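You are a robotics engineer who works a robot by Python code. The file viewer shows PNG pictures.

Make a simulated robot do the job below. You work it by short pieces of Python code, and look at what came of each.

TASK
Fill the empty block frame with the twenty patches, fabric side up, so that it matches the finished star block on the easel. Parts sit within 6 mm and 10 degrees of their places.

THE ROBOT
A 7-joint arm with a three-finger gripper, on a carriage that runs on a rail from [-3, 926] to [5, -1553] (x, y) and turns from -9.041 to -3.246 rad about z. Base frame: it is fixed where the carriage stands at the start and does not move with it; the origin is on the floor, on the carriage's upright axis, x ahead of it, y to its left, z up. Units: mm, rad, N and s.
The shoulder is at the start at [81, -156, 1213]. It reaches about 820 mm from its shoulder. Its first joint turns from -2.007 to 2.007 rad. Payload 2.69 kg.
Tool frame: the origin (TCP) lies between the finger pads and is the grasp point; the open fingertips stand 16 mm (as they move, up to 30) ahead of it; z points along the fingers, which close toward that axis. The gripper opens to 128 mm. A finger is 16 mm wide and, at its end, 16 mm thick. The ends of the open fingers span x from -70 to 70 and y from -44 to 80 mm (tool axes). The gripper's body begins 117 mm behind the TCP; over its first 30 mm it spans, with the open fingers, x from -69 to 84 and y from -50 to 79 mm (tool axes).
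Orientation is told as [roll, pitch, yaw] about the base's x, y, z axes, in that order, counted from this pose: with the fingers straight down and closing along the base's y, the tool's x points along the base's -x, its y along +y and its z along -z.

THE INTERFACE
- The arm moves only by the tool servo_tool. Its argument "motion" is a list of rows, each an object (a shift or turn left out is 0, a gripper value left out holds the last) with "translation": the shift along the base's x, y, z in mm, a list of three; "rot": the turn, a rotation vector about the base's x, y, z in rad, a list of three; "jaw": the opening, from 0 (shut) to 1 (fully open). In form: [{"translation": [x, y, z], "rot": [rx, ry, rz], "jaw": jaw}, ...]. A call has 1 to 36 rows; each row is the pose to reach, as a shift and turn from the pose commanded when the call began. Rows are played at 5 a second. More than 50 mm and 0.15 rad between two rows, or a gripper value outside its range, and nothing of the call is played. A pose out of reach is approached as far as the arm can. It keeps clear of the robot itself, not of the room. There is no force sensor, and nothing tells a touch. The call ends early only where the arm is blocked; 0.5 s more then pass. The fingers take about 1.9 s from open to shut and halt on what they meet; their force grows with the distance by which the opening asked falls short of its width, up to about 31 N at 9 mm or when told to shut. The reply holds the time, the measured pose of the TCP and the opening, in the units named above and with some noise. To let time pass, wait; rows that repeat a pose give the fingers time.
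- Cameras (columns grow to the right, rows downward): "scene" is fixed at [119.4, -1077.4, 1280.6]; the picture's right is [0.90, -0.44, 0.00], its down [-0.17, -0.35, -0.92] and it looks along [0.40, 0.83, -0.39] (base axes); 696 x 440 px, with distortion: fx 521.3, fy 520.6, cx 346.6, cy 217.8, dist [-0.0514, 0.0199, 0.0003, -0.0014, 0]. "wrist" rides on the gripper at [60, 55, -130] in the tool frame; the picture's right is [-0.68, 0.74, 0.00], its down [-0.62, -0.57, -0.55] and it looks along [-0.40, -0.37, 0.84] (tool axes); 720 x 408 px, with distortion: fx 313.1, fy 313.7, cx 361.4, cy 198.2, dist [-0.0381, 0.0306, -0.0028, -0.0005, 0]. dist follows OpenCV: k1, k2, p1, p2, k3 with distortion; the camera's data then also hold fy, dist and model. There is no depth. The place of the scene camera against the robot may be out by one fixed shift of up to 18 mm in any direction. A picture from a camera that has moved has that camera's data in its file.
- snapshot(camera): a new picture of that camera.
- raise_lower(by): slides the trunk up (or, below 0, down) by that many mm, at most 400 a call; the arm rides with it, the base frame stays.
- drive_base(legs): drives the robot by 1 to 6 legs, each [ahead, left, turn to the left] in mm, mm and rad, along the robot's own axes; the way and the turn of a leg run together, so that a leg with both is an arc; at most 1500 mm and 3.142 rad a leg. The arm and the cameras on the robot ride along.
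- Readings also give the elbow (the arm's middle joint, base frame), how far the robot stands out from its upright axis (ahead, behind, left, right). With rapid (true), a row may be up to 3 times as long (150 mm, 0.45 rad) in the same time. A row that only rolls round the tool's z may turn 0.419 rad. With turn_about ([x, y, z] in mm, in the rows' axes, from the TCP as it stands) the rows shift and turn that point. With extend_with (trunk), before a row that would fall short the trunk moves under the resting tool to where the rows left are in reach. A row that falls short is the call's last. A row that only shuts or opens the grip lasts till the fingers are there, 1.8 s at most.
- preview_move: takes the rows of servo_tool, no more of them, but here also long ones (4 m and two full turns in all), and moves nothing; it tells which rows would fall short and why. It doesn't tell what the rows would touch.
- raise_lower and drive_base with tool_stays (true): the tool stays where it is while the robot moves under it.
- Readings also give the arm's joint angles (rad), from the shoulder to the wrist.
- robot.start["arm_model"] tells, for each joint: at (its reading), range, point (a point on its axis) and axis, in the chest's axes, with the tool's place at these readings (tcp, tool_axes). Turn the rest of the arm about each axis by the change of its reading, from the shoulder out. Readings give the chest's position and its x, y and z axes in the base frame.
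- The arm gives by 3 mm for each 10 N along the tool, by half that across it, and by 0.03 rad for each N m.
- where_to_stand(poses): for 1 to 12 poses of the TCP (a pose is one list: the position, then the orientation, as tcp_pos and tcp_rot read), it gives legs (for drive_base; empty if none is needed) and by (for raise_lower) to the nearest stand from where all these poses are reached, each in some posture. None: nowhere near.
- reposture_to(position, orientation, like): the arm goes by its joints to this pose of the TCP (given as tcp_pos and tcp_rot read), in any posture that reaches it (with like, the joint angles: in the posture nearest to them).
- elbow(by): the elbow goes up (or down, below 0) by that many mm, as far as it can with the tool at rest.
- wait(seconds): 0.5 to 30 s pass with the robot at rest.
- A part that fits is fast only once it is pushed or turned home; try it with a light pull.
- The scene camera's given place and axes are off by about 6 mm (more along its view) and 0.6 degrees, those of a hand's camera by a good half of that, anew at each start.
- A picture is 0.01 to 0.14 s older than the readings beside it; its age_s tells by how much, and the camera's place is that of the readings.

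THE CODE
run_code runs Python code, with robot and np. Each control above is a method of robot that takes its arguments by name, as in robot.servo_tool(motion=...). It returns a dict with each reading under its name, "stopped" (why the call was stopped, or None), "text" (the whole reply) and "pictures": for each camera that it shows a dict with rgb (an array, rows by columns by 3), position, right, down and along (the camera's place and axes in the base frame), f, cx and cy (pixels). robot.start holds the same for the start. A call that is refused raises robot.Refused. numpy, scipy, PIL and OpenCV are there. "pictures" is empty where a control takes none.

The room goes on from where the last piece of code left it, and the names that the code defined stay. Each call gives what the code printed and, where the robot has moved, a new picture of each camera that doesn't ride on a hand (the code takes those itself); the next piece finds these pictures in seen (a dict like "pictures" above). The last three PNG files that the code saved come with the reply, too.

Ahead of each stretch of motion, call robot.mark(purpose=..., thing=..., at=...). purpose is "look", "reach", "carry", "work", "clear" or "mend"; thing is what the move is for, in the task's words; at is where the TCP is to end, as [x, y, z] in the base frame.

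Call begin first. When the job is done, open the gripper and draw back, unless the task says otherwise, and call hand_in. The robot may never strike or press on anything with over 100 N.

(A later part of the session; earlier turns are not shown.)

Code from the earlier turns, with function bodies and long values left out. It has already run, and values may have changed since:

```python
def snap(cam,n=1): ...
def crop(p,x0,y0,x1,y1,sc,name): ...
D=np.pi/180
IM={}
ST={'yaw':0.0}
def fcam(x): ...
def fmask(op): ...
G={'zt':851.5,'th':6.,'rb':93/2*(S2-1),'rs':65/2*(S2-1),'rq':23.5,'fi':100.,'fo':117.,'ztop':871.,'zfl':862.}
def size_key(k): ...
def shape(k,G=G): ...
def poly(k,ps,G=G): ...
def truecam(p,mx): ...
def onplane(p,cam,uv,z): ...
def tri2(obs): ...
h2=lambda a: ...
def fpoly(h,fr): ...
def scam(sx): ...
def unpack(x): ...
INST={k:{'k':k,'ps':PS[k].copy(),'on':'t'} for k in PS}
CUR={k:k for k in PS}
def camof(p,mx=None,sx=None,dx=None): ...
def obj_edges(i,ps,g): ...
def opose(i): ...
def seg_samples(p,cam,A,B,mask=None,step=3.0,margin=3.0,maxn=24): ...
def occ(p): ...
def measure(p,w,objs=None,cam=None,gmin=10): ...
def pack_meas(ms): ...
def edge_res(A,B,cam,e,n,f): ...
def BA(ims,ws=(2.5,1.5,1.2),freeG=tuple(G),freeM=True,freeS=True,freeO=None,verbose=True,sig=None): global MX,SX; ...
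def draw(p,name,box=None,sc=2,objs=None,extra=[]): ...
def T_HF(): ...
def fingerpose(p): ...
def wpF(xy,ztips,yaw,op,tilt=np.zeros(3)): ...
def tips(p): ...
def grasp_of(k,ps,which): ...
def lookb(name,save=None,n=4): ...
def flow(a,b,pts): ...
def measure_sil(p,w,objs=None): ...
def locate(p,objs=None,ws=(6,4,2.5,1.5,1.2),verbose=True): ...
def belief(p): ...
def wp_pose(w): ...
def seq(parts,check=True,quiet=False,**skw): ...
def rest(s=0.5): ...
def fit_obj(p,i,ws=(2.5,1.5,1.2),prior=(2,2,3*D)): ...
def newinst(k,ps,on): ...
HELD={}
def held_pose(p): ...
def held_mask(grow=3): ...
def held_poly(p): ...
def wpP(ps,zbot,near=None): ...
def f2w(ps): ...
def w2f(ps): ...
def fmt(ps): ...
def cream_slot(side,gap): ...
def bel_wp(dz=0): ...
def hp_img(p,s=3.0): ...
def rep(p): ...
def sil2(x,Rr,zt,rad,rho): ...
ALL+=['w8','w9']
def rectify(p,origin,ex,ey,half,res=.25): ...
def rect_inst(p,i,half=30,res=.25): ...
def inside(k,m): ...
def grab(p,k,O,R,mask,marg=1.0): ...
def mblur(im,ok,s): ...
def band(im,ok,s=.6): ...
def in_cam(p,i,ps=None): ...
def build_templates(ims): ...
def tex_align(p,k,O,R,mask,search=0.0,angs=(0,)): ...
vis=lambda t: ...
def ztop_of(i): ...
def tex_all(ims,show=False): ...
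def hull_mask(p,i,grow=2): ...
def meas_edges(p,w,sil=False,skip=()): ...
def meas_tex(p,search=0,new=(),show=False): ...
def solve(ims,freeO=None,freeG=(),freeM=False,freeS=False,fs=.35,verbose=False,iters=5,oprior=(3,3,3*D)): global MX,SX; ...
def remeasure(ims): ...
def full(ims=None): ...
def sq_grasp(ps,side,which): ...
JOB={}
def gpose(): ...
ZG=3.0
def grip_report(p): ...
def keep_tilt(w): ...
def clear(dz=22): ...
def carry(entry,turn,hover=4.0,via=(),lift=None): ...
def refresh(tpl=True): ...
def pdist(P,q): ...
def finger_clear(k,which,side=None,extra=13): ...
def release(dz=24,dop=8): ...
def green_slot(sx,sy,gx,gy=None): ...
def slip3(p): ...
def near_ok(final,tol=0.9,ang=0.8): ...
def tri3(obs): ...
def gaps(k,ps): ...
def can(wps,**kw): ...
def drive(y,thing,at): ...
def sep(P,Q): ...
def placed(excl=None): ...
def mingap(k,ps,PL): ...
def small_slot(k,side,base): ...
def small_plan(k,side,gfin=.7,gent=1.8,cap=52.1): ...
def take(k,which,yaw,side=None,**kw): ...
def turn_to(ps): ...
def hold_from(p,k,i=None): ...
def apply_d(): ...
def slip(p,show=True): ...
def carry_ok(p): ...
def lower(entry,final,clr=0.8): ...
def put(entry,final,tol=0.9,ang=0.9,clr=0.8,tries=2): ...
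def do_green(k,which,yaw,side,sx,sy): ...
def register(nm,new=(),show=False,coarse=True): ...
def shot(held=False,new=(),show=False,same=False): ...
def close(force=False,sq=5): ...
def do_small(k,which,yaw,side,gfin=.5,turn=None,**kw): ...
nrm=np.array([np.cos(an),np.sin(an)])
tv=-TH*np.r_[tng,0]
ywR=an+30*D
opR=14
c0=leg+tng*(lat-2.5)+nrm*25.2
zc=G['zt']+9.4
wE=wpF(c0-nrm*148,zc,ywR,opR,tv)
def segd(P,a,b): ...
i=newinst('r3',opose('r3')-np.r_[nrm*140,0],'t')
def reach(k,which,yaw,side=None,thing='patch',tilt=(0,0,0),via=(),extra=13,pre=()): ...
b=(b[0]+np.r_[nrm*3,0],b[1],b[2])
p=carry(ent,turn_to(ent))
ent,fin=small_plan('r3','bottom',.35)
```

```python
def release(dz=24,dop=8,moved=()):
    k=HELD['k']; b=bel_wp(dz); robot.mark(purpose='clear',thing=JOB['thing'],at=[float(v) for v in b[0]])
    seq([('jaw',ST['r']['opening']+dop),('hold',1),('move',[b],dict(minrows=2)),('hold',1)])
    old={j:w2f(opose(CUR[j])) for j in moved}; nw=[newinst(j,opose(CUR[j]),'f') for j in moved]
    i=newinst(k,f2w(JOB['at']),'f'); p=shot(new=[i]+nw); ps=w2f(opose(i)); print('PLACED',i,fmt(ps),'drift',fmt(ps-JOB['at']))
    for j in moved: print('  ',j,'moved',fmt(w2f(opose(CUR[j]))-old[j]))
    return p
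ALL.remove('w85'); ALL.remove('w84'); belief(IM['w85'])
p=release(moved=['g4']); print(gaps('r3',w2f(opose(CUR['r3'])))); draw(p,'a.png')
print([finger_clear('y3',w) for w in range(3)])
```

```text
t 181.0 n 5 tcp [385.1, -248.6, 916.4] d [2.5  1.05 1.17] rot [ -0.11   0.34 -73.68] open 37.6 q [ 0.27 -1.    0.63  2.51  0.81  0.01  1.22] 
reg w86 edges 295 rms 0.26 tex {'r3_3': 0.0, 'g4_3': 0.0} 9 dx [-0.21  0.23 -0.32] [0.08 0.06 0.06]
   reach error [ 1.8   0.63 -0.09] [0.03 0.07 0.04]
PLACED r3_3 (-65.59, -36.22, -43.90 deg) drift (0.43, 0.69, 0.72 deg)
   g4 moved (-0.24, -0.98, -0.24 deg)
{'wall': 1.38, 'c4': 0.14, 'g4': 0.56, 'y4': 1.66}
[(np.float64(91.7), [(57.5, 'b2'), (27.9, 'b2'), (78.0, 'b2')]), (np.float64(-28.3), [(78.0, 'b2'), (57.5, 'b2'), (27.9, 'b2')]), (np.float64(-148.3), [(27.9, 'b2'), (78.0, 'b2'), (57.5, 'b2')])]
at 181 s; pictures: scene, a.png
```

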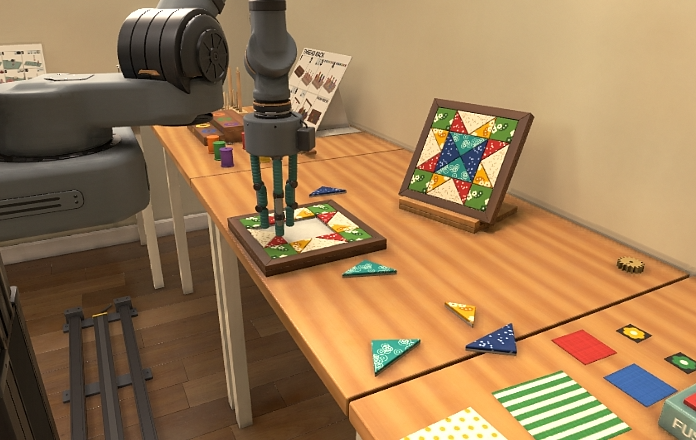

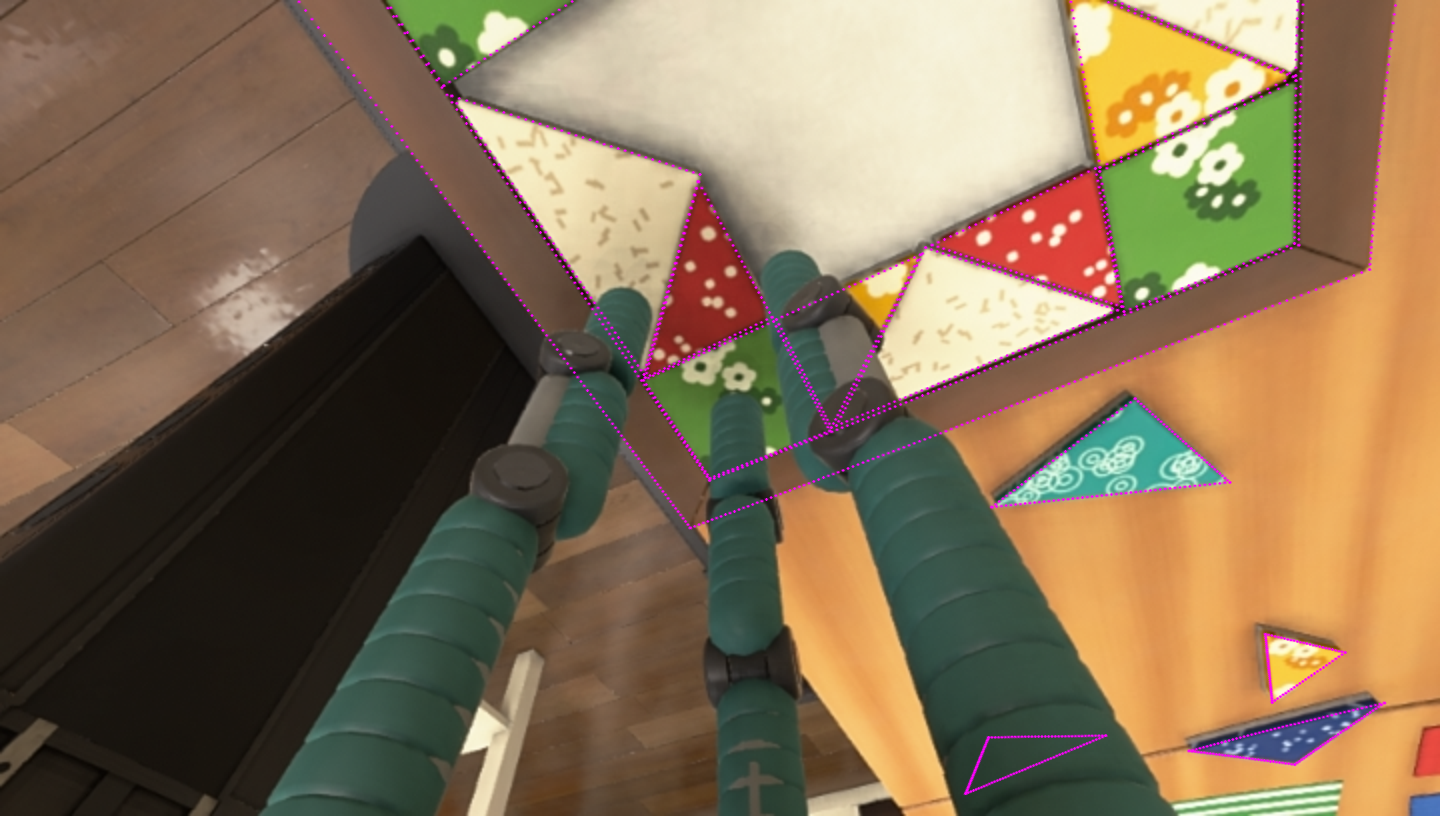

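```python
p=do_small('y3',1,-28.3,'bottom')
for j,i in CUR.items():
    if INST[i]['on']=='f': print(j,fmt(w2f(opose(i))))
for k in ('t1','t2','b1','b2'): print(k,fmt(opose(k)),[finger_clear(k,w)[0] for w in range(3)],finger_clear(k,0)[1])
```

```text
t 184.0 n 14 tcp [564.1, -574.6, 875.3] d [-0.11  1.24  3.41] rot [ -0.29   0.17 -28.71] open 42.2 q [ 0.5  -0.15  0.97  1.72 -0.14  0.52  0.02] 
reg w87 edges 214 rms 0.42 tex {'y3': 0.03} 3 dx [ 0.17 -0.58  0.77] [-0.   -0.01 -0.14]
   reach error [-0.35 -0.12  2.25] [-0.2   0.07 -0.32]
tips off by [-0.55 -0.24] yaw 0.04 over table 5.50 tilt [-0.07 -0.2 ]
t 185.5 n 4 tcp [564.7, -575.4, 871.7] d [ 0.28  0.31 -0.14] rot [ -0.29   0.11 -28.71] open 29.2 q [ 0.5  -0.15  0.98  1.71 -0.14  0.52  0.02] 
reg w88 edges 171 rms 0.27 tex {'y3_1': 0.04} 3 dx [1.54 0.26 0.7 ] [ 0.05 -0.08 -0.07]
   reach error [ 0.67 -0.56  0.22] [-0.04  0.02 -0.02]
patch moved (0.87, -0.57, 1.00 deg) width 29.2 expected 29.2
patch bottom is 3.41 under the fingertips
plan y3 bottom base 52.10 (-66.23, 36.31, 44.80 deg) gap 0.51 entry (-63.13, 34.84, 44.80 deg) gap 2.09
t 189.0 n 16 tcp [382.4, -177.6, 898.9] d [-3.61  0.22  0.78] rot [ 0.06  0.06 14.61] open 29.2 q [ 0.15 -1.05  0.72  2.34 -0.02  0.09  0.62] 
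reg w89 edges 261 rms 0.27 tex {'c2_2': 0.3} 12 dx [-0.43  1.14  0.21] [-0.07 -0.03 -0.02]
   reach error [-2.35 -0.57 -0.06] [ 0.17 -0.09  0.02]
in-hand shift (-0.07, -0.06, -0.10 deg) corr 0.99 | template says (0.01, 0.01, -0.10 deg)
held in frame (-65.45, 34.29, 44.73 deg) bottom over rim 3.94 tips over rim 7.35 tilt [-0.09 -0.17]
n 37013 edge med 0.140 {'zt': 839.49, 'th': 7.16, 'rb': 20.28, 'rs': 14.13, 'rq': 24.55, 'fi': 100.81, 'fo': 119.46, 'ztop': 861.55, 'zfl': 853.43}
MX [0.44 2.48 1.02] [-0.24 -0.13  0.1 ] dx sd [0.6  0.67 0.59 0.05 0.07 0.08]
patch bottom is 3.45 under the fingertips
plan y3 bottom base 52.10 (-66.23, 36.30, 44.80 deg) gap 0.53 entry (-63.15, 34.84, 44.80 deg) gap 2.08
entry gaps {'wall': 3.6, 'c4': 1.76, 'r3': 3.89, 'g3': 1.99, 'r4': 3.23} final gaps {'wall': 0.53, 'c4': 0.65, 'r3': 4.0, 'g3': 0.53, 'r4': 2.25}
t 190.0 n 5 tcp [384.9, -174.9, 891.2] d [ 2.08  1.5  -0.19] rot [-0.06 -0.06 15.07] open 29.2 q [ 0.14 -1.05  0.75  2.33 -0.02  0.07  0.62] 
reg w90 edges 253 rms 0.33 tex {'c2_2': 0.24} 12 dx [ 1.31  0.21 -1.13] [ 0.    0.07 -0.03]
   reach error [ 1.88  0.52 -0.26] [ 0.   -0.01  0.23]
in-hand shift (-0.07, -0.06, -0.11 deg) corr 0.99 | template says (0.01, 0.01, -0.09 deg)
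held in frame (-64.34, 36.79, 45.02 deg) bottom over rim -3.01 tips over rim 0.45 tilt [-0.12 -0.17]
  wanted (-66.23, 36.30, 44.80 deg)
  gaps now {'wall': 2.36, 'c4': 2.44, 'r3': 4.92, 'g3': 0.18, 'r4': 1.25}
t 190.7 n 3 tcp [382.0, -175.1, 892.0] d [-0.82  1.31  0.61] rot [ 0.    0.   14.44] open 29.2 q [ 0.15 -1.07  0.73  2.33 -0.02  0.09  0.63] 
reg w91 edges 252 rms 0.32 tex {'c2_2': 0.25, 'c4_2': 0.22} 12 dx [ 0.35 -1.11  1.3 ] [-0.03 -0.09 -0.03]
   reach error [ 0.32 -0.33  0.13] [ 0.07 -0.04 -0.24]
in-hand shift (-0.07, -0.06, -0.12 deg) corr 0.99 | template says (0.01, 0.01, -0.09 deg)
held in frame (-65.90, 35.99, 44.56 deg) bottom over rim -2.62 tips over rim 0.83 tilt [-0.15 -0.24]
  wanted (-66.23, 36.30, 44.80 deg)
  gaps now {'wall': 0.91, 'c4': 0.51, 'r3': 3.62, 'g3': 0.7, 'r4': 2.37}
t 192.3 n 5 tcp [382.8, -175.5, 914.6] d [-0.34  1.23 -0.92] rot [ 0.    0.   14.44] open 37.1 q [ 0.14 -1.05  0.64  2.35 -0.04  0.17  0.61] 
reg w92 edges 298 rms 0.33 tex {'c2_2': 0.19, 'c4_2': 0.86, 'y3_2': 0.0} 10 dx [-1.15  0.24 -0.08] [-0.03 -0.1  -0.  ]
   reach error [-0.83 -1.01 -0.87] [-0.03  0.01  0.05]
PLACED y3_2 (-66.04, 36.25, 44.64 deg) drift (-0.14, 0.26, 0.08 deg)
  gaps {'wall': 0.75, 'c4': 0.64, 'r3': 3.9, 'g3': 0.49, 'r4': 2.2}
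y1 (65.62, -35.90, -134.76 deg)
r1 (65.60, 35.74, 134.60 deg)
y2 (35.01, 66.27, -44.92 deg)
r2 (36.34, -64.12, 45.61 deg)
g1 (75.28, 75.64, -0.52 deg)
c1 (0.31, -78.93, 90.51 deg)
c2 (-0.27, 79.81, -89.91 deg)
g2 (75.84, -75.77, -0.05 deg)
c3 (80.16, -0.84, 179.87 deg)
c4 (-79.40, -0.54, 0.64 deg)
r3 (-65.58, -36.21, -43.90 deg)
g3 (-75.94, 75.65, 0.05 deg)
g4 (-75.97, -76.15, -0.08 deg)
r4 (-36.69, 66.43, -134.43 deg)
y3 (-66.04, 36.25, 44.64 deg)
y4 (-36.21, -65.66, 134.68 deg)
t1 (497.55, -387.91, 71.40 deg) [np.float64(161.4), np.float64(41.4), np.float64(-78.6)] [(83.1, 'F'), (43.2, 'F'), (22.9, 'F')]
t2 (410.46, -603.32, 109.83 deg) [np.float64(-160.2), np.float64(79.8), np.float64(-40.2)] [(76.4, 'b2'), (93.0, 'b2'), (131.5, 'b2')]
b1 (597.19, 11.02, 83.59 deg) [np.float64(173.6), np.float64(53.6), np.float64(-66.4)] [(63.4, 'F'), (123.6, 'F'), (114.3, 'F')]
b2 (557.38, -658.98, -82.29 deg) [np.float64(7.7), np.float64(-112.3), np.float64(127.7)] [(83.3, 't2'), (92.3, 't2'), (135.5, 't2')]
at 192 s; pictures: scene, a.png
```

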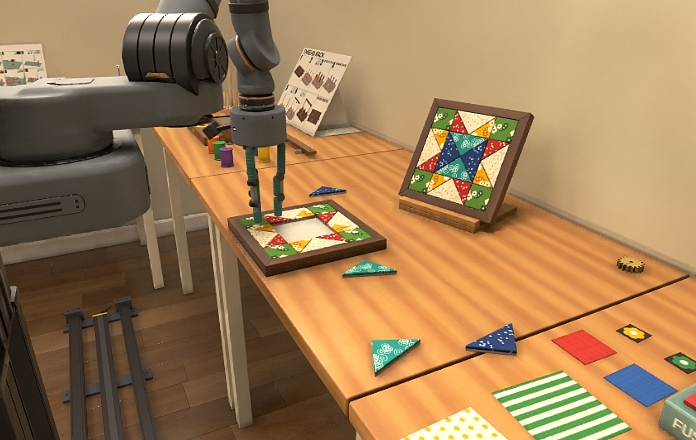

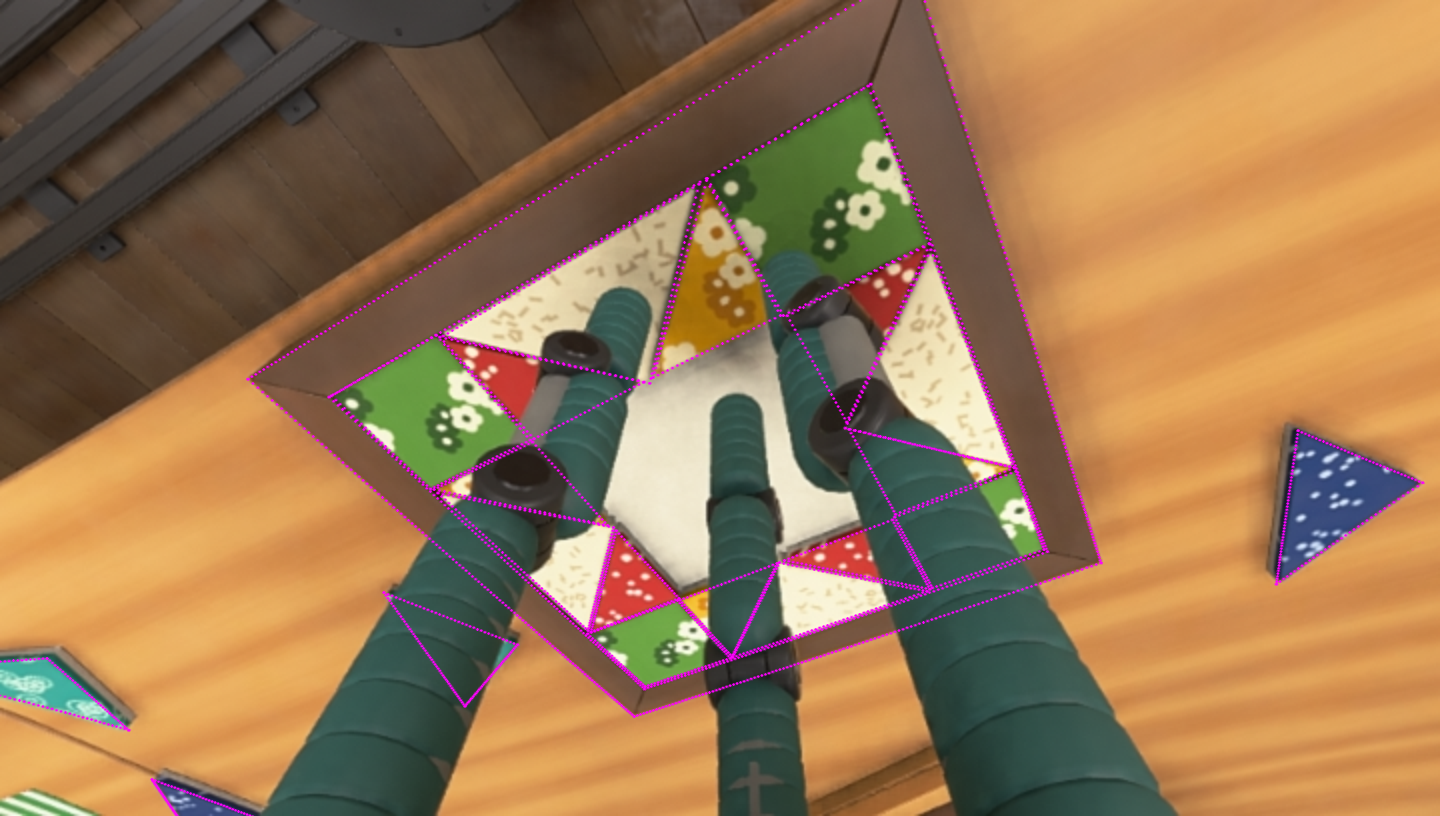

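```python
def renew(j,nm):
    """patch j has shifted: give it a new instance from picture nm on"""
    o=CUR[j]; i=newinst(j,opose(o),'f'); before=w2f(opose(o))
    for n in ALL[ALL.index(nm):]:
        p=IM[n]; p['inst']=[i if a==o else a for a in p['inst']]
        if o in p['T']: p['T'][i]=p['T'].pop(o)
    solve(ALL[ALL.index(nm):],freeO=[i]); print(j,'shifted',fmt(w2f(opose(i))-before))
renew('c4','w92'); refresh()
CS={'right':np.array([-1.3,-29.12,90*D]),'bottom':np.array([-30.32,.65,0]),'left':np.array([-1.3,30.42,-90*D]),'top':np.array([29.0,.65,np.pi])}
def centre_plan(k,side,gfin=.45,gent=1.8,last=False):
    g0=CS[side]; PL={j:Q for j,Q in placed(k).items() if sep(poly(k,g0),Q)<7}
    def search(x0,score,ang):
        x=np.zeros(3)
        for st in (.6,.2,.06):
            x=max((x+np.array([u*st,v*st,w*st*.5*D]) for u in range(-4,5) for v in range(-4,5) for w in ((-1,0,1) if ang else (0,))),key=lambda d:score(d,mingap(k,x0+d,PL)))
        return x0+x
    if last: fin=search(g0,lambda d,g:g-.3*(d[2]/D)**2-.01*d[:2]@d[:2],True); ent=fin.copy()
    else:
        fin=search(g0,lambda d,g:10*min(g,gfin)-d[:2]@d[:2]-2*(d[2]/D)**2,True)
        ent=search(fin,lambda d,g:10*min(g,gent)-np.linalg.norm(d[:2]),False)
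    print('plan',k,side,fmt(fin),gaps(k,fin),'\n entry',fmt(ent),gaps(k,ent)); return ent,fin
ent,fin=centre_plan('b1','right')
xy,yw,wd=grasp_of('b1',opose('b1'),1); print(can([wpF(xy,G['ztop']+22,yw,wd),wpF(xy,G['zt']+1,yw,wd)]),np.linalg.norm(xy-np.array(ST['r']['chest position'][:2])-[60,0]))
take('b1',1,53.6); p=carry(ent,turn_to(ent)); carry_ok(p); refresh(); ent,fin=centre_plan('b1','right'); draw(p,'a.png',extra=[held_poly(p)])
```

```text
c4 shifted (-0.65, -0.53, -0.58 deg)
n 38095 edge med 0.142 {'zt': 839.49, 'th': 7.16, 'rb': 20.28, 'rs': 14.13, 'rq': 24.54, 'fi': 100.81, 'fo': 119.46, 'ztop': 861.56, 'zfl': 853.44}
MX [0.44 2.46 1.01] [-0.24 -0.13  0.11] dx sd [0.62 0.67 0.6  0.05 0.07 0.08]
plan b1 right (-1.30, -29.12, 90.00 deg) {'wall': 50.55, 'y1': 3.89, 'r2': 0.48, 'c1': 0.85, 'g2': 4.08, 'r3': 0.9, 'g4': 2.47, 'y4': 2.06} 
 entry (-0.42, -27.78, 90.00 deg) {'wall': 51.43, 'y1': 3.0, 'r2': 1.81, 'c1': 2.19, 'g2': 4.2, 'r3': 1.81, 'g4': 4.07, 'y4': 3.4}
every row is in reach 654.9675190641203
t 194.8 n 12 tcp [598.5, 12.9, 871.8] d [-0.02  1.83 -0.51] rot [ 0.    0.29 53.46] open 54.4 q [-0.4  -0.28  1.35  0.76 -0.34  1.22 -0.59] 
reg w93 edges 129 rms 0.29 tex {'b1': 0.05} 1 dx [-0.24  0.85 -0.02] [ 0.07  0.03 -0.01]
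   reach error [ 0.45  0.89 -0.24] [-0.19  0.1  -0.23]
tips off by [0.47 1.19] yaw -0.05 over table 3.02 tilt [-0.1  -0.19]
t 195.7 n 2 tcp [598.9, 13.4, 871.8] d [-0.07  1.44 -0.27] rot [ 0.    0.29 53.46] open 41.8 q [-0.4  -0.28  1.35  0.75 -0.34  1.23 -0.59] 
reg w94 edges 102 rms 0.20 tex {'b1_1': 0.05} 1 dx [ 0.04 -0.42  0.04] [-0.01  0.07  0.01]
   reach error [ 0.28 -1.27  0.06] [-0.08  0.04  0.02]
patch moved (0.71, -0.23, -0.05 deg) width 41.8 expected 41.7
patch bottom is 3.07 under the fingertips
t 198.3 n 12 tcp [450.1, -234.4, 899.1] d [-0.07  3.76  0.9 ] rot [ 0.23  0.23 61.19] open 41.8 q [ 0.28 -0.91  0.73  2.23 -0.05  0.22 -0.5 ] 
reg w95 edges 173 rms 0.41 tex {} 13 dx [ 1.2  -0.93  0.55] [-0.03 -0.1  -0.01]
   reach error [0.64 1.98 0.13] [ 0.32 -0.2   0.41]
in-hand shift (-0.04, 0.01, 0.03 deg) corr 1.00 | template says (-0.03, 0.00, 0.08 deg)
held in frame (0.33, -25.71, 90.43 deg) bottom over rim 4.12 tips over rim 7.20 tilt [-0.2  -0.32]
n 38632 edge med 0.142 {'zt': 839.53, 'th': 7.16, 'rb': 20.28, 'rs': 14.12, 'rq': 24.54, 'fi': 100.81, 'fo': 119.46, 'ztop': 861.57, 'zfl': 853.46}
MX [0.45 2.45 0.98] [-0.24 -0.13  0.11] dx sd [0.62 0.68 0.6  0.05 0.07 0.08]
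patch bottom is 3.07 under the fingertips
plan b1 right (-1.30, -29.12, 90.00 deg) {'wall': 50.55, 'y1': 3.9, 'r2': 0.48, 'c1': 0.85, 'g2': 4.09, 'r3': 0.91, 'g4': 2.46, 'y4': 2.04} 
 entry (-0.42, -27.78, 90.00 deg) {'wall': 51.43, 'y1': 3.01, 'r2': 1.81, 'c1': 2.19, 'g2': 4.21, 'r3': 1.82, 'g4': 4.06, 'y4': 3.38}
at 198 s; pictures: scene, a.png
```

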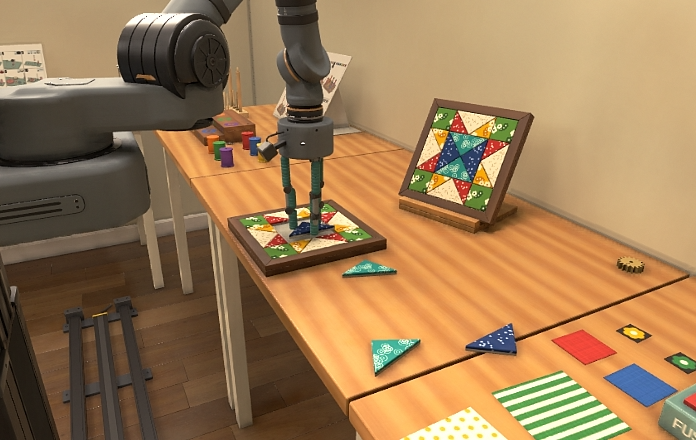

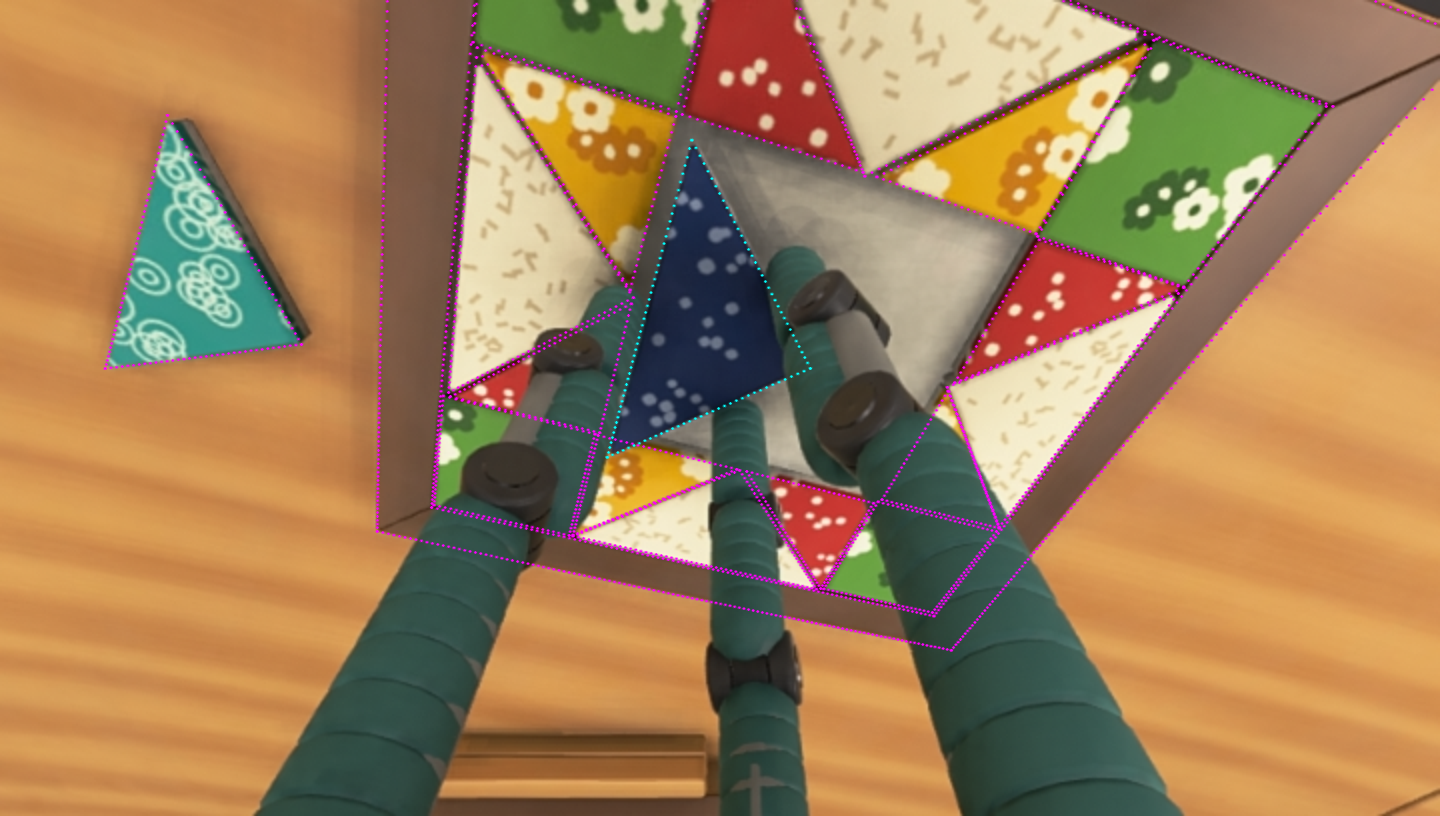

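```python
p=put(np.array([0.,-26.6,90*D]),fin,clr=.7); draw(p,'b.png')
ent,fin=centre_plan('t1','bottom')
take('t1',1,41.4); p=carry(ent,turn_to(ent)); carry_ok(p); refresh(); ent,fin=centre_plan('t1','bottom'); draw(p,'a.png',extra=[held_poly(p)])
```

```text
entry gaps {'wall': 51.85, 'y1': 2.59, 'r2': 2.99, 'c1': 3.37, 'g2': 4.94, 'r3': 2.26, 'g4': 5.3, 'y4': 4.56} final gaps {'wall': 50.55, 'y1': 3.9, 'r2': 0.48, 'c1': 0.85, 'g2': 4.09, 'r3': 0.91, 'g4': 2.46, 'y4': 2.04}
t 199.3 n 5 tcp [446.7, -238.2, 892.8] d [-2.5   1.43  0.99] rot [ 0.11  0.23 60.68] open 41.8 q [ 0.29 -0.92  0.75  2.23 -0.04  0.18 -0.48] 
reg w96 edges 172 rms 0.45 tex {'c1_2': 0.17} 13 dx [-0.06 -1.94 -0.74] [-0.07 -0.09  0.02]
   reach error [-0.8   1.24 -0.44] [-0.01 -0.01 -0.03]
in-hand shift (-0.04, 0.01, 0.03 deg) corr 1.00 | template says (-0.02, 0.00, 0.05 deg)
held in frame (-2.09, -27.90, 89.98 deg) bottom over rim -2.82 tips over rim 0.26 tilt [-0.2 -0.3]
  wanted (-1.30, -29.12, 90.00 deg)
  gaps now {'wall': 49.76, 'y1': 4.69, 'r2': 1.69, 'c1': 2.07, 'g2': 5.39, 'r3': 0.14, 'g4': 3.46, 'y4': 3.28}
t 200.0 n 3 tcp [447.0, -239.7, 892.2] d [-2.19 -0.07  0.39] rot [ 0.11  0.23 60.68] open 41.8 q [ 0.29 -0.92  0.75  2.23 -0.04  0.18 -0.48] 
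reg w97 edges 169 rms 0.42 tex {'c1_2': 0.36} 13 dx [-0.78  0.4  -0.48] [-0.08 -0.05 -0.  ]
   reach error [-0.29 -0.18 -0.49] [-0.03  0.03 -0.07]
in-hand shift (-0.03, 0.01, 0.03 deg) corr 1.00 | template says (-0.02, 0.00, 0.06 deg)
held in frame (-1.63, -29.33, 89.93 deg) bottom over rim -2.86 tips over rim 0.21 tilt [-0.16 -0.27]
  wanted (-1.30, -29.12, 90.00 deg)
  gaps now {'wall': 50.2, 'y1': 4.25, 'r2': 0.22, 'c1': 0.64, 'g2': 4.3, 'r3': 0.56, 'g4': 2.19, 'y4': 1.89}
t 201.6 n 5 tcp [448.1, -239.1, 916.8] d [-0.8   0.71  1.48] rot [ 0.11  0.23 60.68] open 49.8 q [ 0.28 -0.91  0.67  2.25 -0.06  0.27 -0.51] 
reg w98 edges 181 rms 0.44 tex {'c1_2': 0.52, 'b1_2': 0.0} 14 dx [-0.5  -1.45 -0.23] [ 0.01 -0.14 -0.04]
   reach error [-0.3  -0.27  0.43] [ 0.   -0.03  0.03]
PLACED b1_2 (-1.95, -29.43, 91.04 deg) drift (-0.32, -0.10, 1.11 deg)
  gaps {'wall': 50.21, 'y1': 4.18, 'r2': 0.72, 'c1': 0.57, 'g2': 4.62, 'r3': 0.85, 'g4': 1.3, 'y4': 0.84}
plan t1 bottom (-30.32, 0.65, 0.17 deg) {'wall': 50.07, 'b1': 0.47, 'c4': 0.77, 'r3': 0.74, 'g3': 1.68, 'g4': 3.36, 'r4': 2.6, 'y3': 1.11, 'y4': 3.08} 
 entry (-29.80, 2.09, 0.17 deg) {'wall': 49.82, 'b1': 1.12, 'c4': 1.3, 'r3': 1.29, 'g3': 1.18, 'g4': 4.89, 'r4': 1.16, 'y3': 1.63, 'y4': 4.51}
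t 203.4 n 9 tcp [500.7, -389.1, 871.9] d [ 1.88 -0.98 -0.41] rot [ 0.46  0.29 41.42] open 54.5 q [ 0.52 -0.7   0.84  2.14 -0.04  0.2  -0.61] 
reg w99 edges 172 rms 0.34 tex {'c1_2': 0.58, 't1': 0.03, 'y4_2': 0.27} 8 dx [ 0.19  0.5  -0.2 ] [ 0.01 -0.1  -0.16]
   reach error [ 1.99 -0.71 -0.09] [ 0.01  0.21 -0.04]
tips off by [ 1.94 -0.76] yaw 0.08 over table 3.16 tilt [-0.21  0.01]
t 204.4 n 2 tcp [500.9, -389.0, 872.0] d [ 0.09 -0.17 -0.22] rot [ 0.4   0.4  41.42] open 40.9 q [ 0.52 -0.7   0.84  2.14 -0.04  0.2  -0.61] 
reg w100 edges 163 rms 0.34 tex {'c1_2': 0.52, 't1_1': 0.04} 7 dx [ 0.45  0.59 -0.07] [-0.01 -0.16 -0.18]
   reach error [0.26 0.09 0.12] [-0.01 -0.06 -0.02]
patch moved (2.13, -0.65, 1.36 deg) width 40.9 expected 41.7
patch bottom is 3.29 under the fingertips
t 207.5 n 15 tcp [416.9, -209.9, 899.6] d [-2.33  0.76  1.21] rot [  0.11   0.34 -30.19] open 40.9 q [ 0.11 -0.82  0.69  2.37  0.05  0.09  1.13] 
reg w101 edges 75 rms 0.29 tex {'c1_2': 0.22, 'b1_2': 0.16, 'c2_2': 0.25} 13 dx [ 0.4   0.45 -0.49] [ 0.16 -0.13  0.1 ]
   reach error [-2.05 -0.64  1.44] [ 0.08 -0.07  0.28]
in-hand shift (-0.01, 0.01, 0.05 deg) corr 0.99 | template says (-0.00, 0.00, 0.09 deg)
held in frame (-31.85, 1.53, 0.50 deg) bottom over rim 5.44 tips over rim 8.73 tilt [-0.07 -0.08]
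n 40119 edge med 0.144 {'zt': 839.58, 'th': 7.16, 'rb': 20.27, 'rs': 14.12, 'rq': 24.54, 'fi': 100.81, 'fo': 119.46, 'ztop': 861.6, 'zfl': 853.48}
MX [0.47 2.49 0.99] [-0.24 -0.13  0.12] dx sd [0.61 0.7  0.6  0.06 0.08 0.08]
patch bottom is 3.31 under the fingertips
plan t1 bottom (-30.32, 0.65, 0.17 deg) {'wall': 50.07, 'b1': 0.47, 'c4': 0.76, 'r3': 0.74, 'g3': 1.71, 'g4': 3.28, 'r4': 2.63, 'y3': 1.08, 'y4': 3.01} 
 entry (-29.80, 2.09, 0.17 deg) {'wall': 49.85, 'b1': 1.12, 'c4': 1.28, 'r3': 1.28, 'g3': 1.17, 'g4': 4.81, 'r4': 1.19, 'y3': 1.6, 'y4': 4.45}
at 208 s; pictures: scene, b.png, a.png
```

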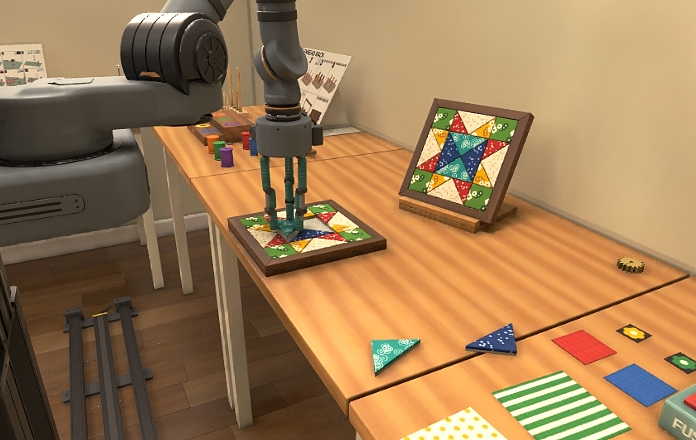

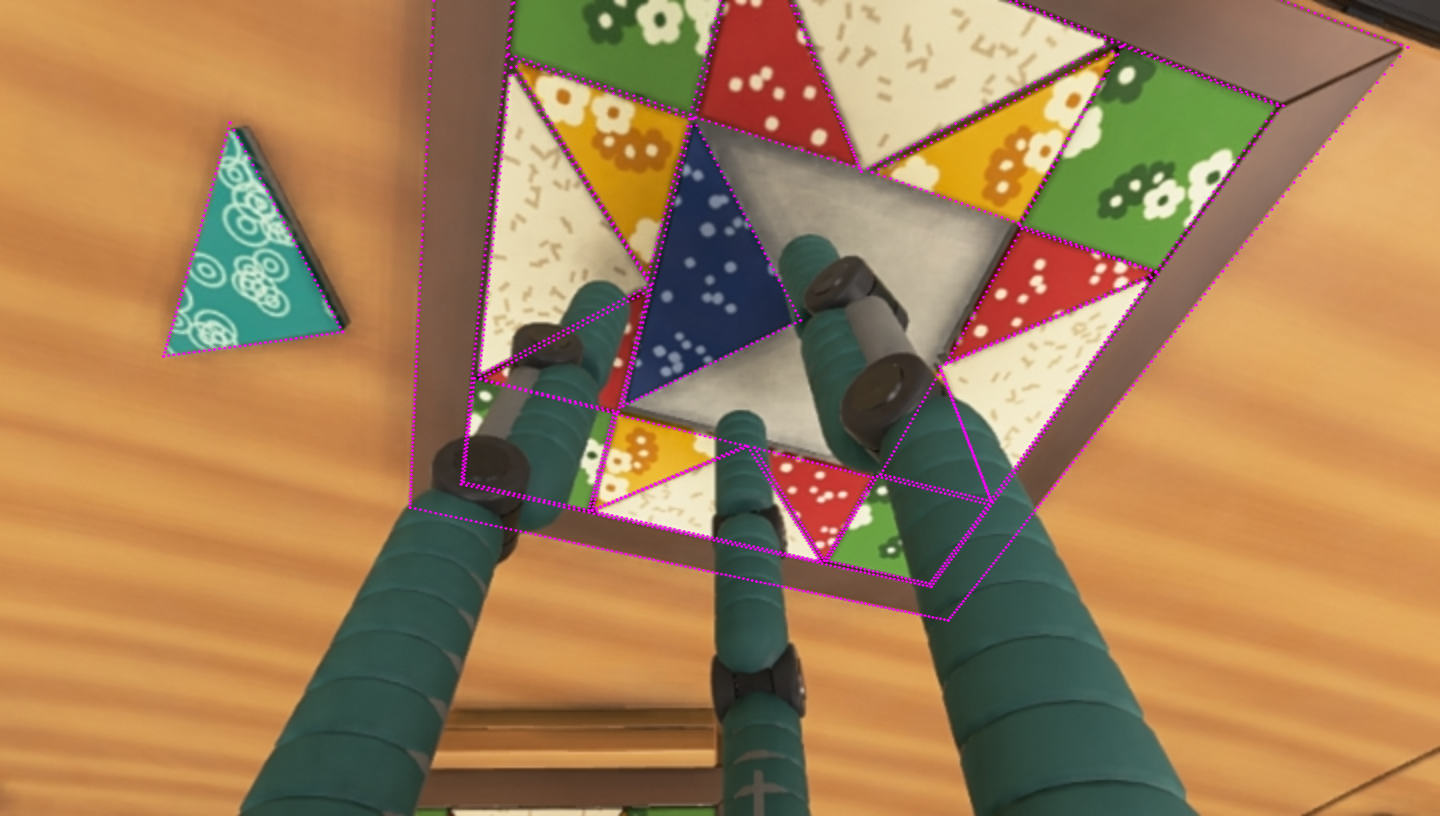

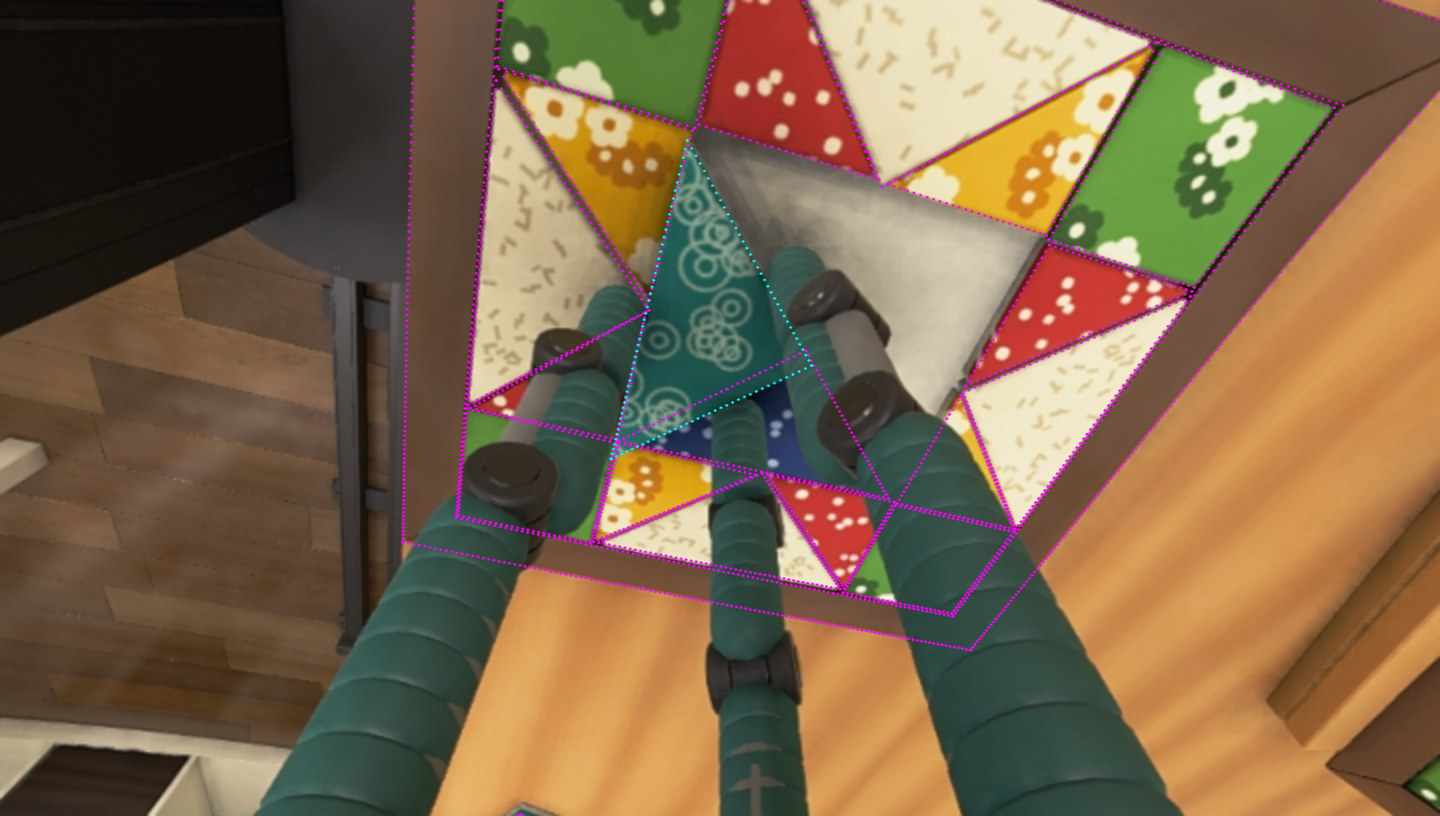

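```python
for j in ('c1','r2'): renew(j,'w98')
renew('c2','w73'); refresh()
ent,fin=centre_plan('t1','bottom')
def align(entry,h=1.3):
    seq([('move',[keep_tilt(wpP(f2w(entry),G['ztop']+h))]),('hold',2)]); p=shot(held=True); slip(p); JOB['at']=rep(p)
    print('  wanted',fmt(entry),'gaps here',gaps(HELD['k'],JOB['at'])); return p
ent=ent+[.15,.3,0]; p=align(ent)
```

```text
c1 shifted (-0.05, -0.33, -0.00 deg)
r2 shifted (-0.02, 0.05, -0.03 deg)
c2 shifted (0.04, 0.17, -0.07 deg)
n 40123 edge med 0.143 {'zt': 839.53, 'th': 7.17, 'rb': 20.27, 'rs': 14.12, 'rq': 24.54, 'fi': 100.8, 'fo': 119.46, 'ztop': 861.55, 'zfl': 853.46}
MX [0.48 2.49 1.02] [-0.24 -0.13  0.12] dx sd [0.61 0.7  0.6  0.06 0.08 0.08]
patch bottom is 3.32 under the fingertips
plan t1 bottom (-30.32, 0.65, 0.17 deg) {'wall': 50.07, 'b1': 0.48, 'c4': 0.78, 'r3': 0.75, 'g3': 1.79, 'g4': 3.28, 'r4': 2.71, 'y3': 1.09, 'y4': 3.01} 
 entry (-29.78, 2.19, 0.17 deg) {'wall': 49.74, 'b1': 1.18, 'c4': 1.33, 'r3': 1.32, 'g3': 1.18, 'g4': 4.91, 'r4': 1.17, 'y3': 1.62, 'y4': 4.54}
t 208.3 n 3 tcp [420.5, -209.7, 896.7] d [1.13 0.57 0.98] rot [  0.23   0.29 -30.54] open 40.9 q [ 0.11 -0.82  0.71  2.35  0.06  0.09  1.13] 
reg w102 edges 72 rms 0.24 tex {'b1_2': 0.19} 13 dx [ 0.29 -0.85 -0.03] [-0.09  0.06 -0.04]
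   reach error [0.17 0.42 0.28] [-0.01  0.05 -0.2 ]
in-hand shift (-0.02, 0.01, 0.04 deg) corr 0.99 | template says (0.00, 0.00, 0.11 deg)
held in frame (-29.48, 2.91, -0.04 deg) bottom over rim 1.58 tips over rim 4.89 tilt [0.02 0.  ]
  wanted (-29.63, 2.49, 0.17 deg) gaps here {'wall': 48.94, 'b1': 1.41, 'c4': 1.62, 'r3': 1.45, 'g3': 1.66, 'g4': 5.7, 'r4': 0.38, 'y3': 2.1, 'y4': 5.33}
at 208 s; pictures: scene
```

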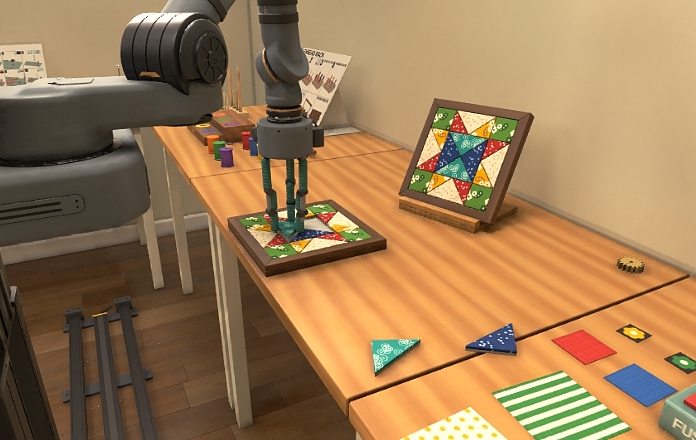

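```python
def lower(entry,final,clr=0.8,pre=True):
    zb=G['ztop']+clr-HELD['under']; parts=[]
    if entry is not None:
        if pre: parts=[('move',[keep_tilt(wpP(f2w(entry),G['ztop']+1.5))])]
        parts+=[('move',[keep_tilt(wpP(f2w(entry),zb))],dict(minrows=1 if pre else 2))]
    if entry is None or np.abs(entry-final).max()>1e-6: parts+=[('move',[keep_tilt(wpP(f2w(final),zb))])]
    seq(parts+[('hold',2)])
    p=shot(held=True); slip(p); JOB['at']=rep(p); print('  wanted',fmt(final),'gaps now',gaps(HELD['k'],JOB['at'])); return p
p=lower(ent-[.1,.3,0],fin+[0,.1,0],clr=.9,pre=False)
if near_ok(fin) and tips(p)[0][2]-G['ztop']>.35:
    p=release(); print(gaps('t1',w2f(opose(CUR['t1']))))
draw(p,'a.png')
```

```text
t 209.3 n 5 tcp [419.6, -210.1, 892.0] d [ 0.87  1.92 -0.  ] rot [  0.34   0.23 -30.48] open 40.9 q [ 0.12 -0.83  0.73  2.36  0.08  0.06  1.13] 
reg w103 edges 69 rms 0.16 tex {} 13 dx [-0.68  0.01 -0.11] [0.05 0.01 0.02]
   reach error [ 0.12  0.42 -0.51] [ 0.05 -0.19 -0.12]
in-hand shift (-0.02, 0.01, 0.04 deg) corr 0.99 | template says (0.00, 0.01, 0.11 deg)
held in frame (-30.11, 1.19, 0.05 deg) bottom over rim -2.92 tips over rim 0.40 tilt [-0.18 -0.04]
  wanted (-30.32, 0.75, 0.17 deg) gaps now {'wall': 50.38, 'b1': 0.67, 'c4': 0.99, 'r3': 0.87, 'g3': 1.44, 'g4': 3.87, 'r4': 2.13, 'y3': 1.39, 'y4': 3.58}
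t 210.8 n 5 tcp [418.9, -210.4, 916.4] d [0.05 1.2  0.9 ] rot [  0.34   0.29 -30.54] open 48.9 q [ 0.1  -0.79  0.63  2.39  0.    0.14  1.15] 
reg w104 edges 115 rms 0.25 tex {'b1_2': 0.89, 't1_2': 0.0, 'c4_3': 0.17, 'g3_2': 0.16} 14 dx [-0.33 -1.58 -0.5 ] [ 0.02 -0.1   0.06]
   reach error [-0.32 -0.89  0.09] [ 0.06 -0.11 -0.  ]
PLACED t1_2 (-30.24, 1.49, -1.14 deg) drift (-0.13, 0.29, -1.19 deg)
{'wall': 49.32, 'b1': 0.59, 'c4': 0.8, 'r3': -0.26, 'g3': 1.88, 'g4': 4.45, 'r4': 1.43, 'y3': 1.63, 'y4': 4.49}
at 211 s; pictures: scene, a.png
```

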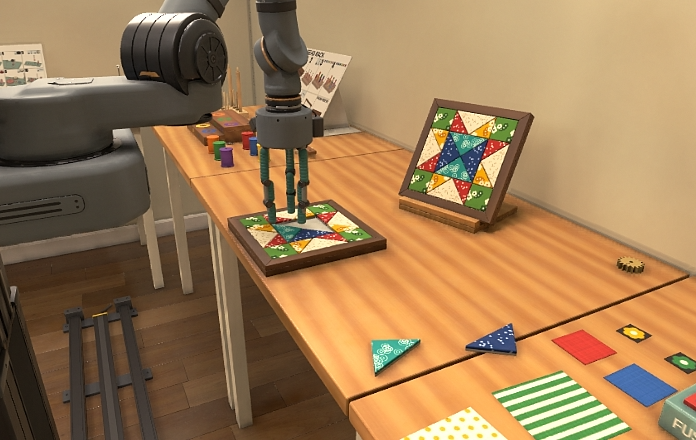

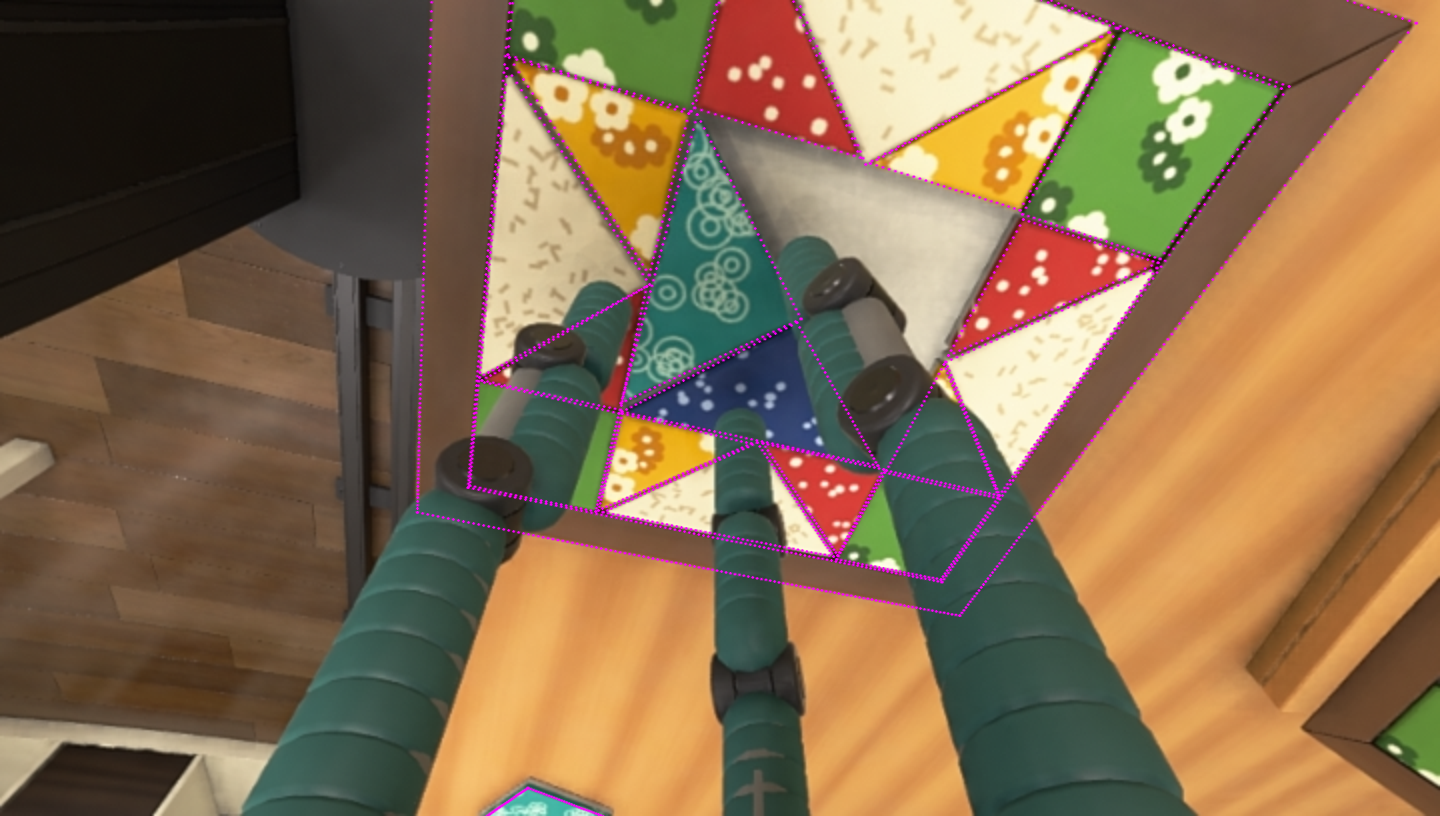

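```python
renew('b1','w104'); refresh()
print('t1',fmt(w2f(opose(CUR['t1']))),gaps('t1',w2f(opose(CUR['t1'])))); print('b1',fmt(w2f(opose(CUR['b1']))),gaps('b1',w2f(opose(CUR['b1']))))
crop(IM['w104'],290,35,500,260,6,'a.png'); crop(snap('scene',8),225,190,390,280,10,'b.png')
ent,fin=centre_plan('b2','left')
```

```text
b1 shifted (0.34, -1.01, -0.05 deg)
n 40699 edge med 0.143 {'zt': 839.55, 'th': 7.17, 'rb': 20.27, 'rs': 14.12, 'rq': 24.54, 'fi': 100.81, 'fo': 119.47, 'ztop': 861.56, 'zfl': 853.48}
MX [0.46 2.47 1.01] [-0.24 -0.14  0.12] dx sd [0.61 0.72 0.59 0.06 0.08 0.08]
t1 (-30.24, 1.47, -1.14 deg) {'wall': 49.33, 'b1': 1.57, 'c4': 0.83, 'r3': -0.25, 'g3': 1.89, 'g4': 4.45, 'r4': 1.44, 'y3': 1.65, 'y4': 4.49}
b1 (-1.55, -30.39, 90.99 deg) {'wall': 49.3, 'y1': 3.84, 'r2': -0.3, 'c1': 0.01, 'g2': 3.88, 't1': 1.57, 'r3': 1.82, 'g4': 1.26, 'y4': -0.09}
plan b2 left (-0.56, 30.68, -90.37 deg) {'wall': 49.54, 'r1': 3.14, 'y2': 1.14, 'g1': 2.11, 'b1': 3.97, 'c2': 0.47, 't1': 0.45, 'g3': 2.01, 'r4': 0.97, 'y3': 2.6} 
 entry (1.30, 29.88, -90.37 deg) {'wall': 50.34, 'r1': 1.21, 'y2': 1.93, 'g1': 1.49, 'b1': 4.32, 'c2': 1.25, 't1': 1.23, 'g3': 3.94, 'r4': 1.79, 'y3': 4.31}
at 211 s; pictures: a.png, b.png
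```

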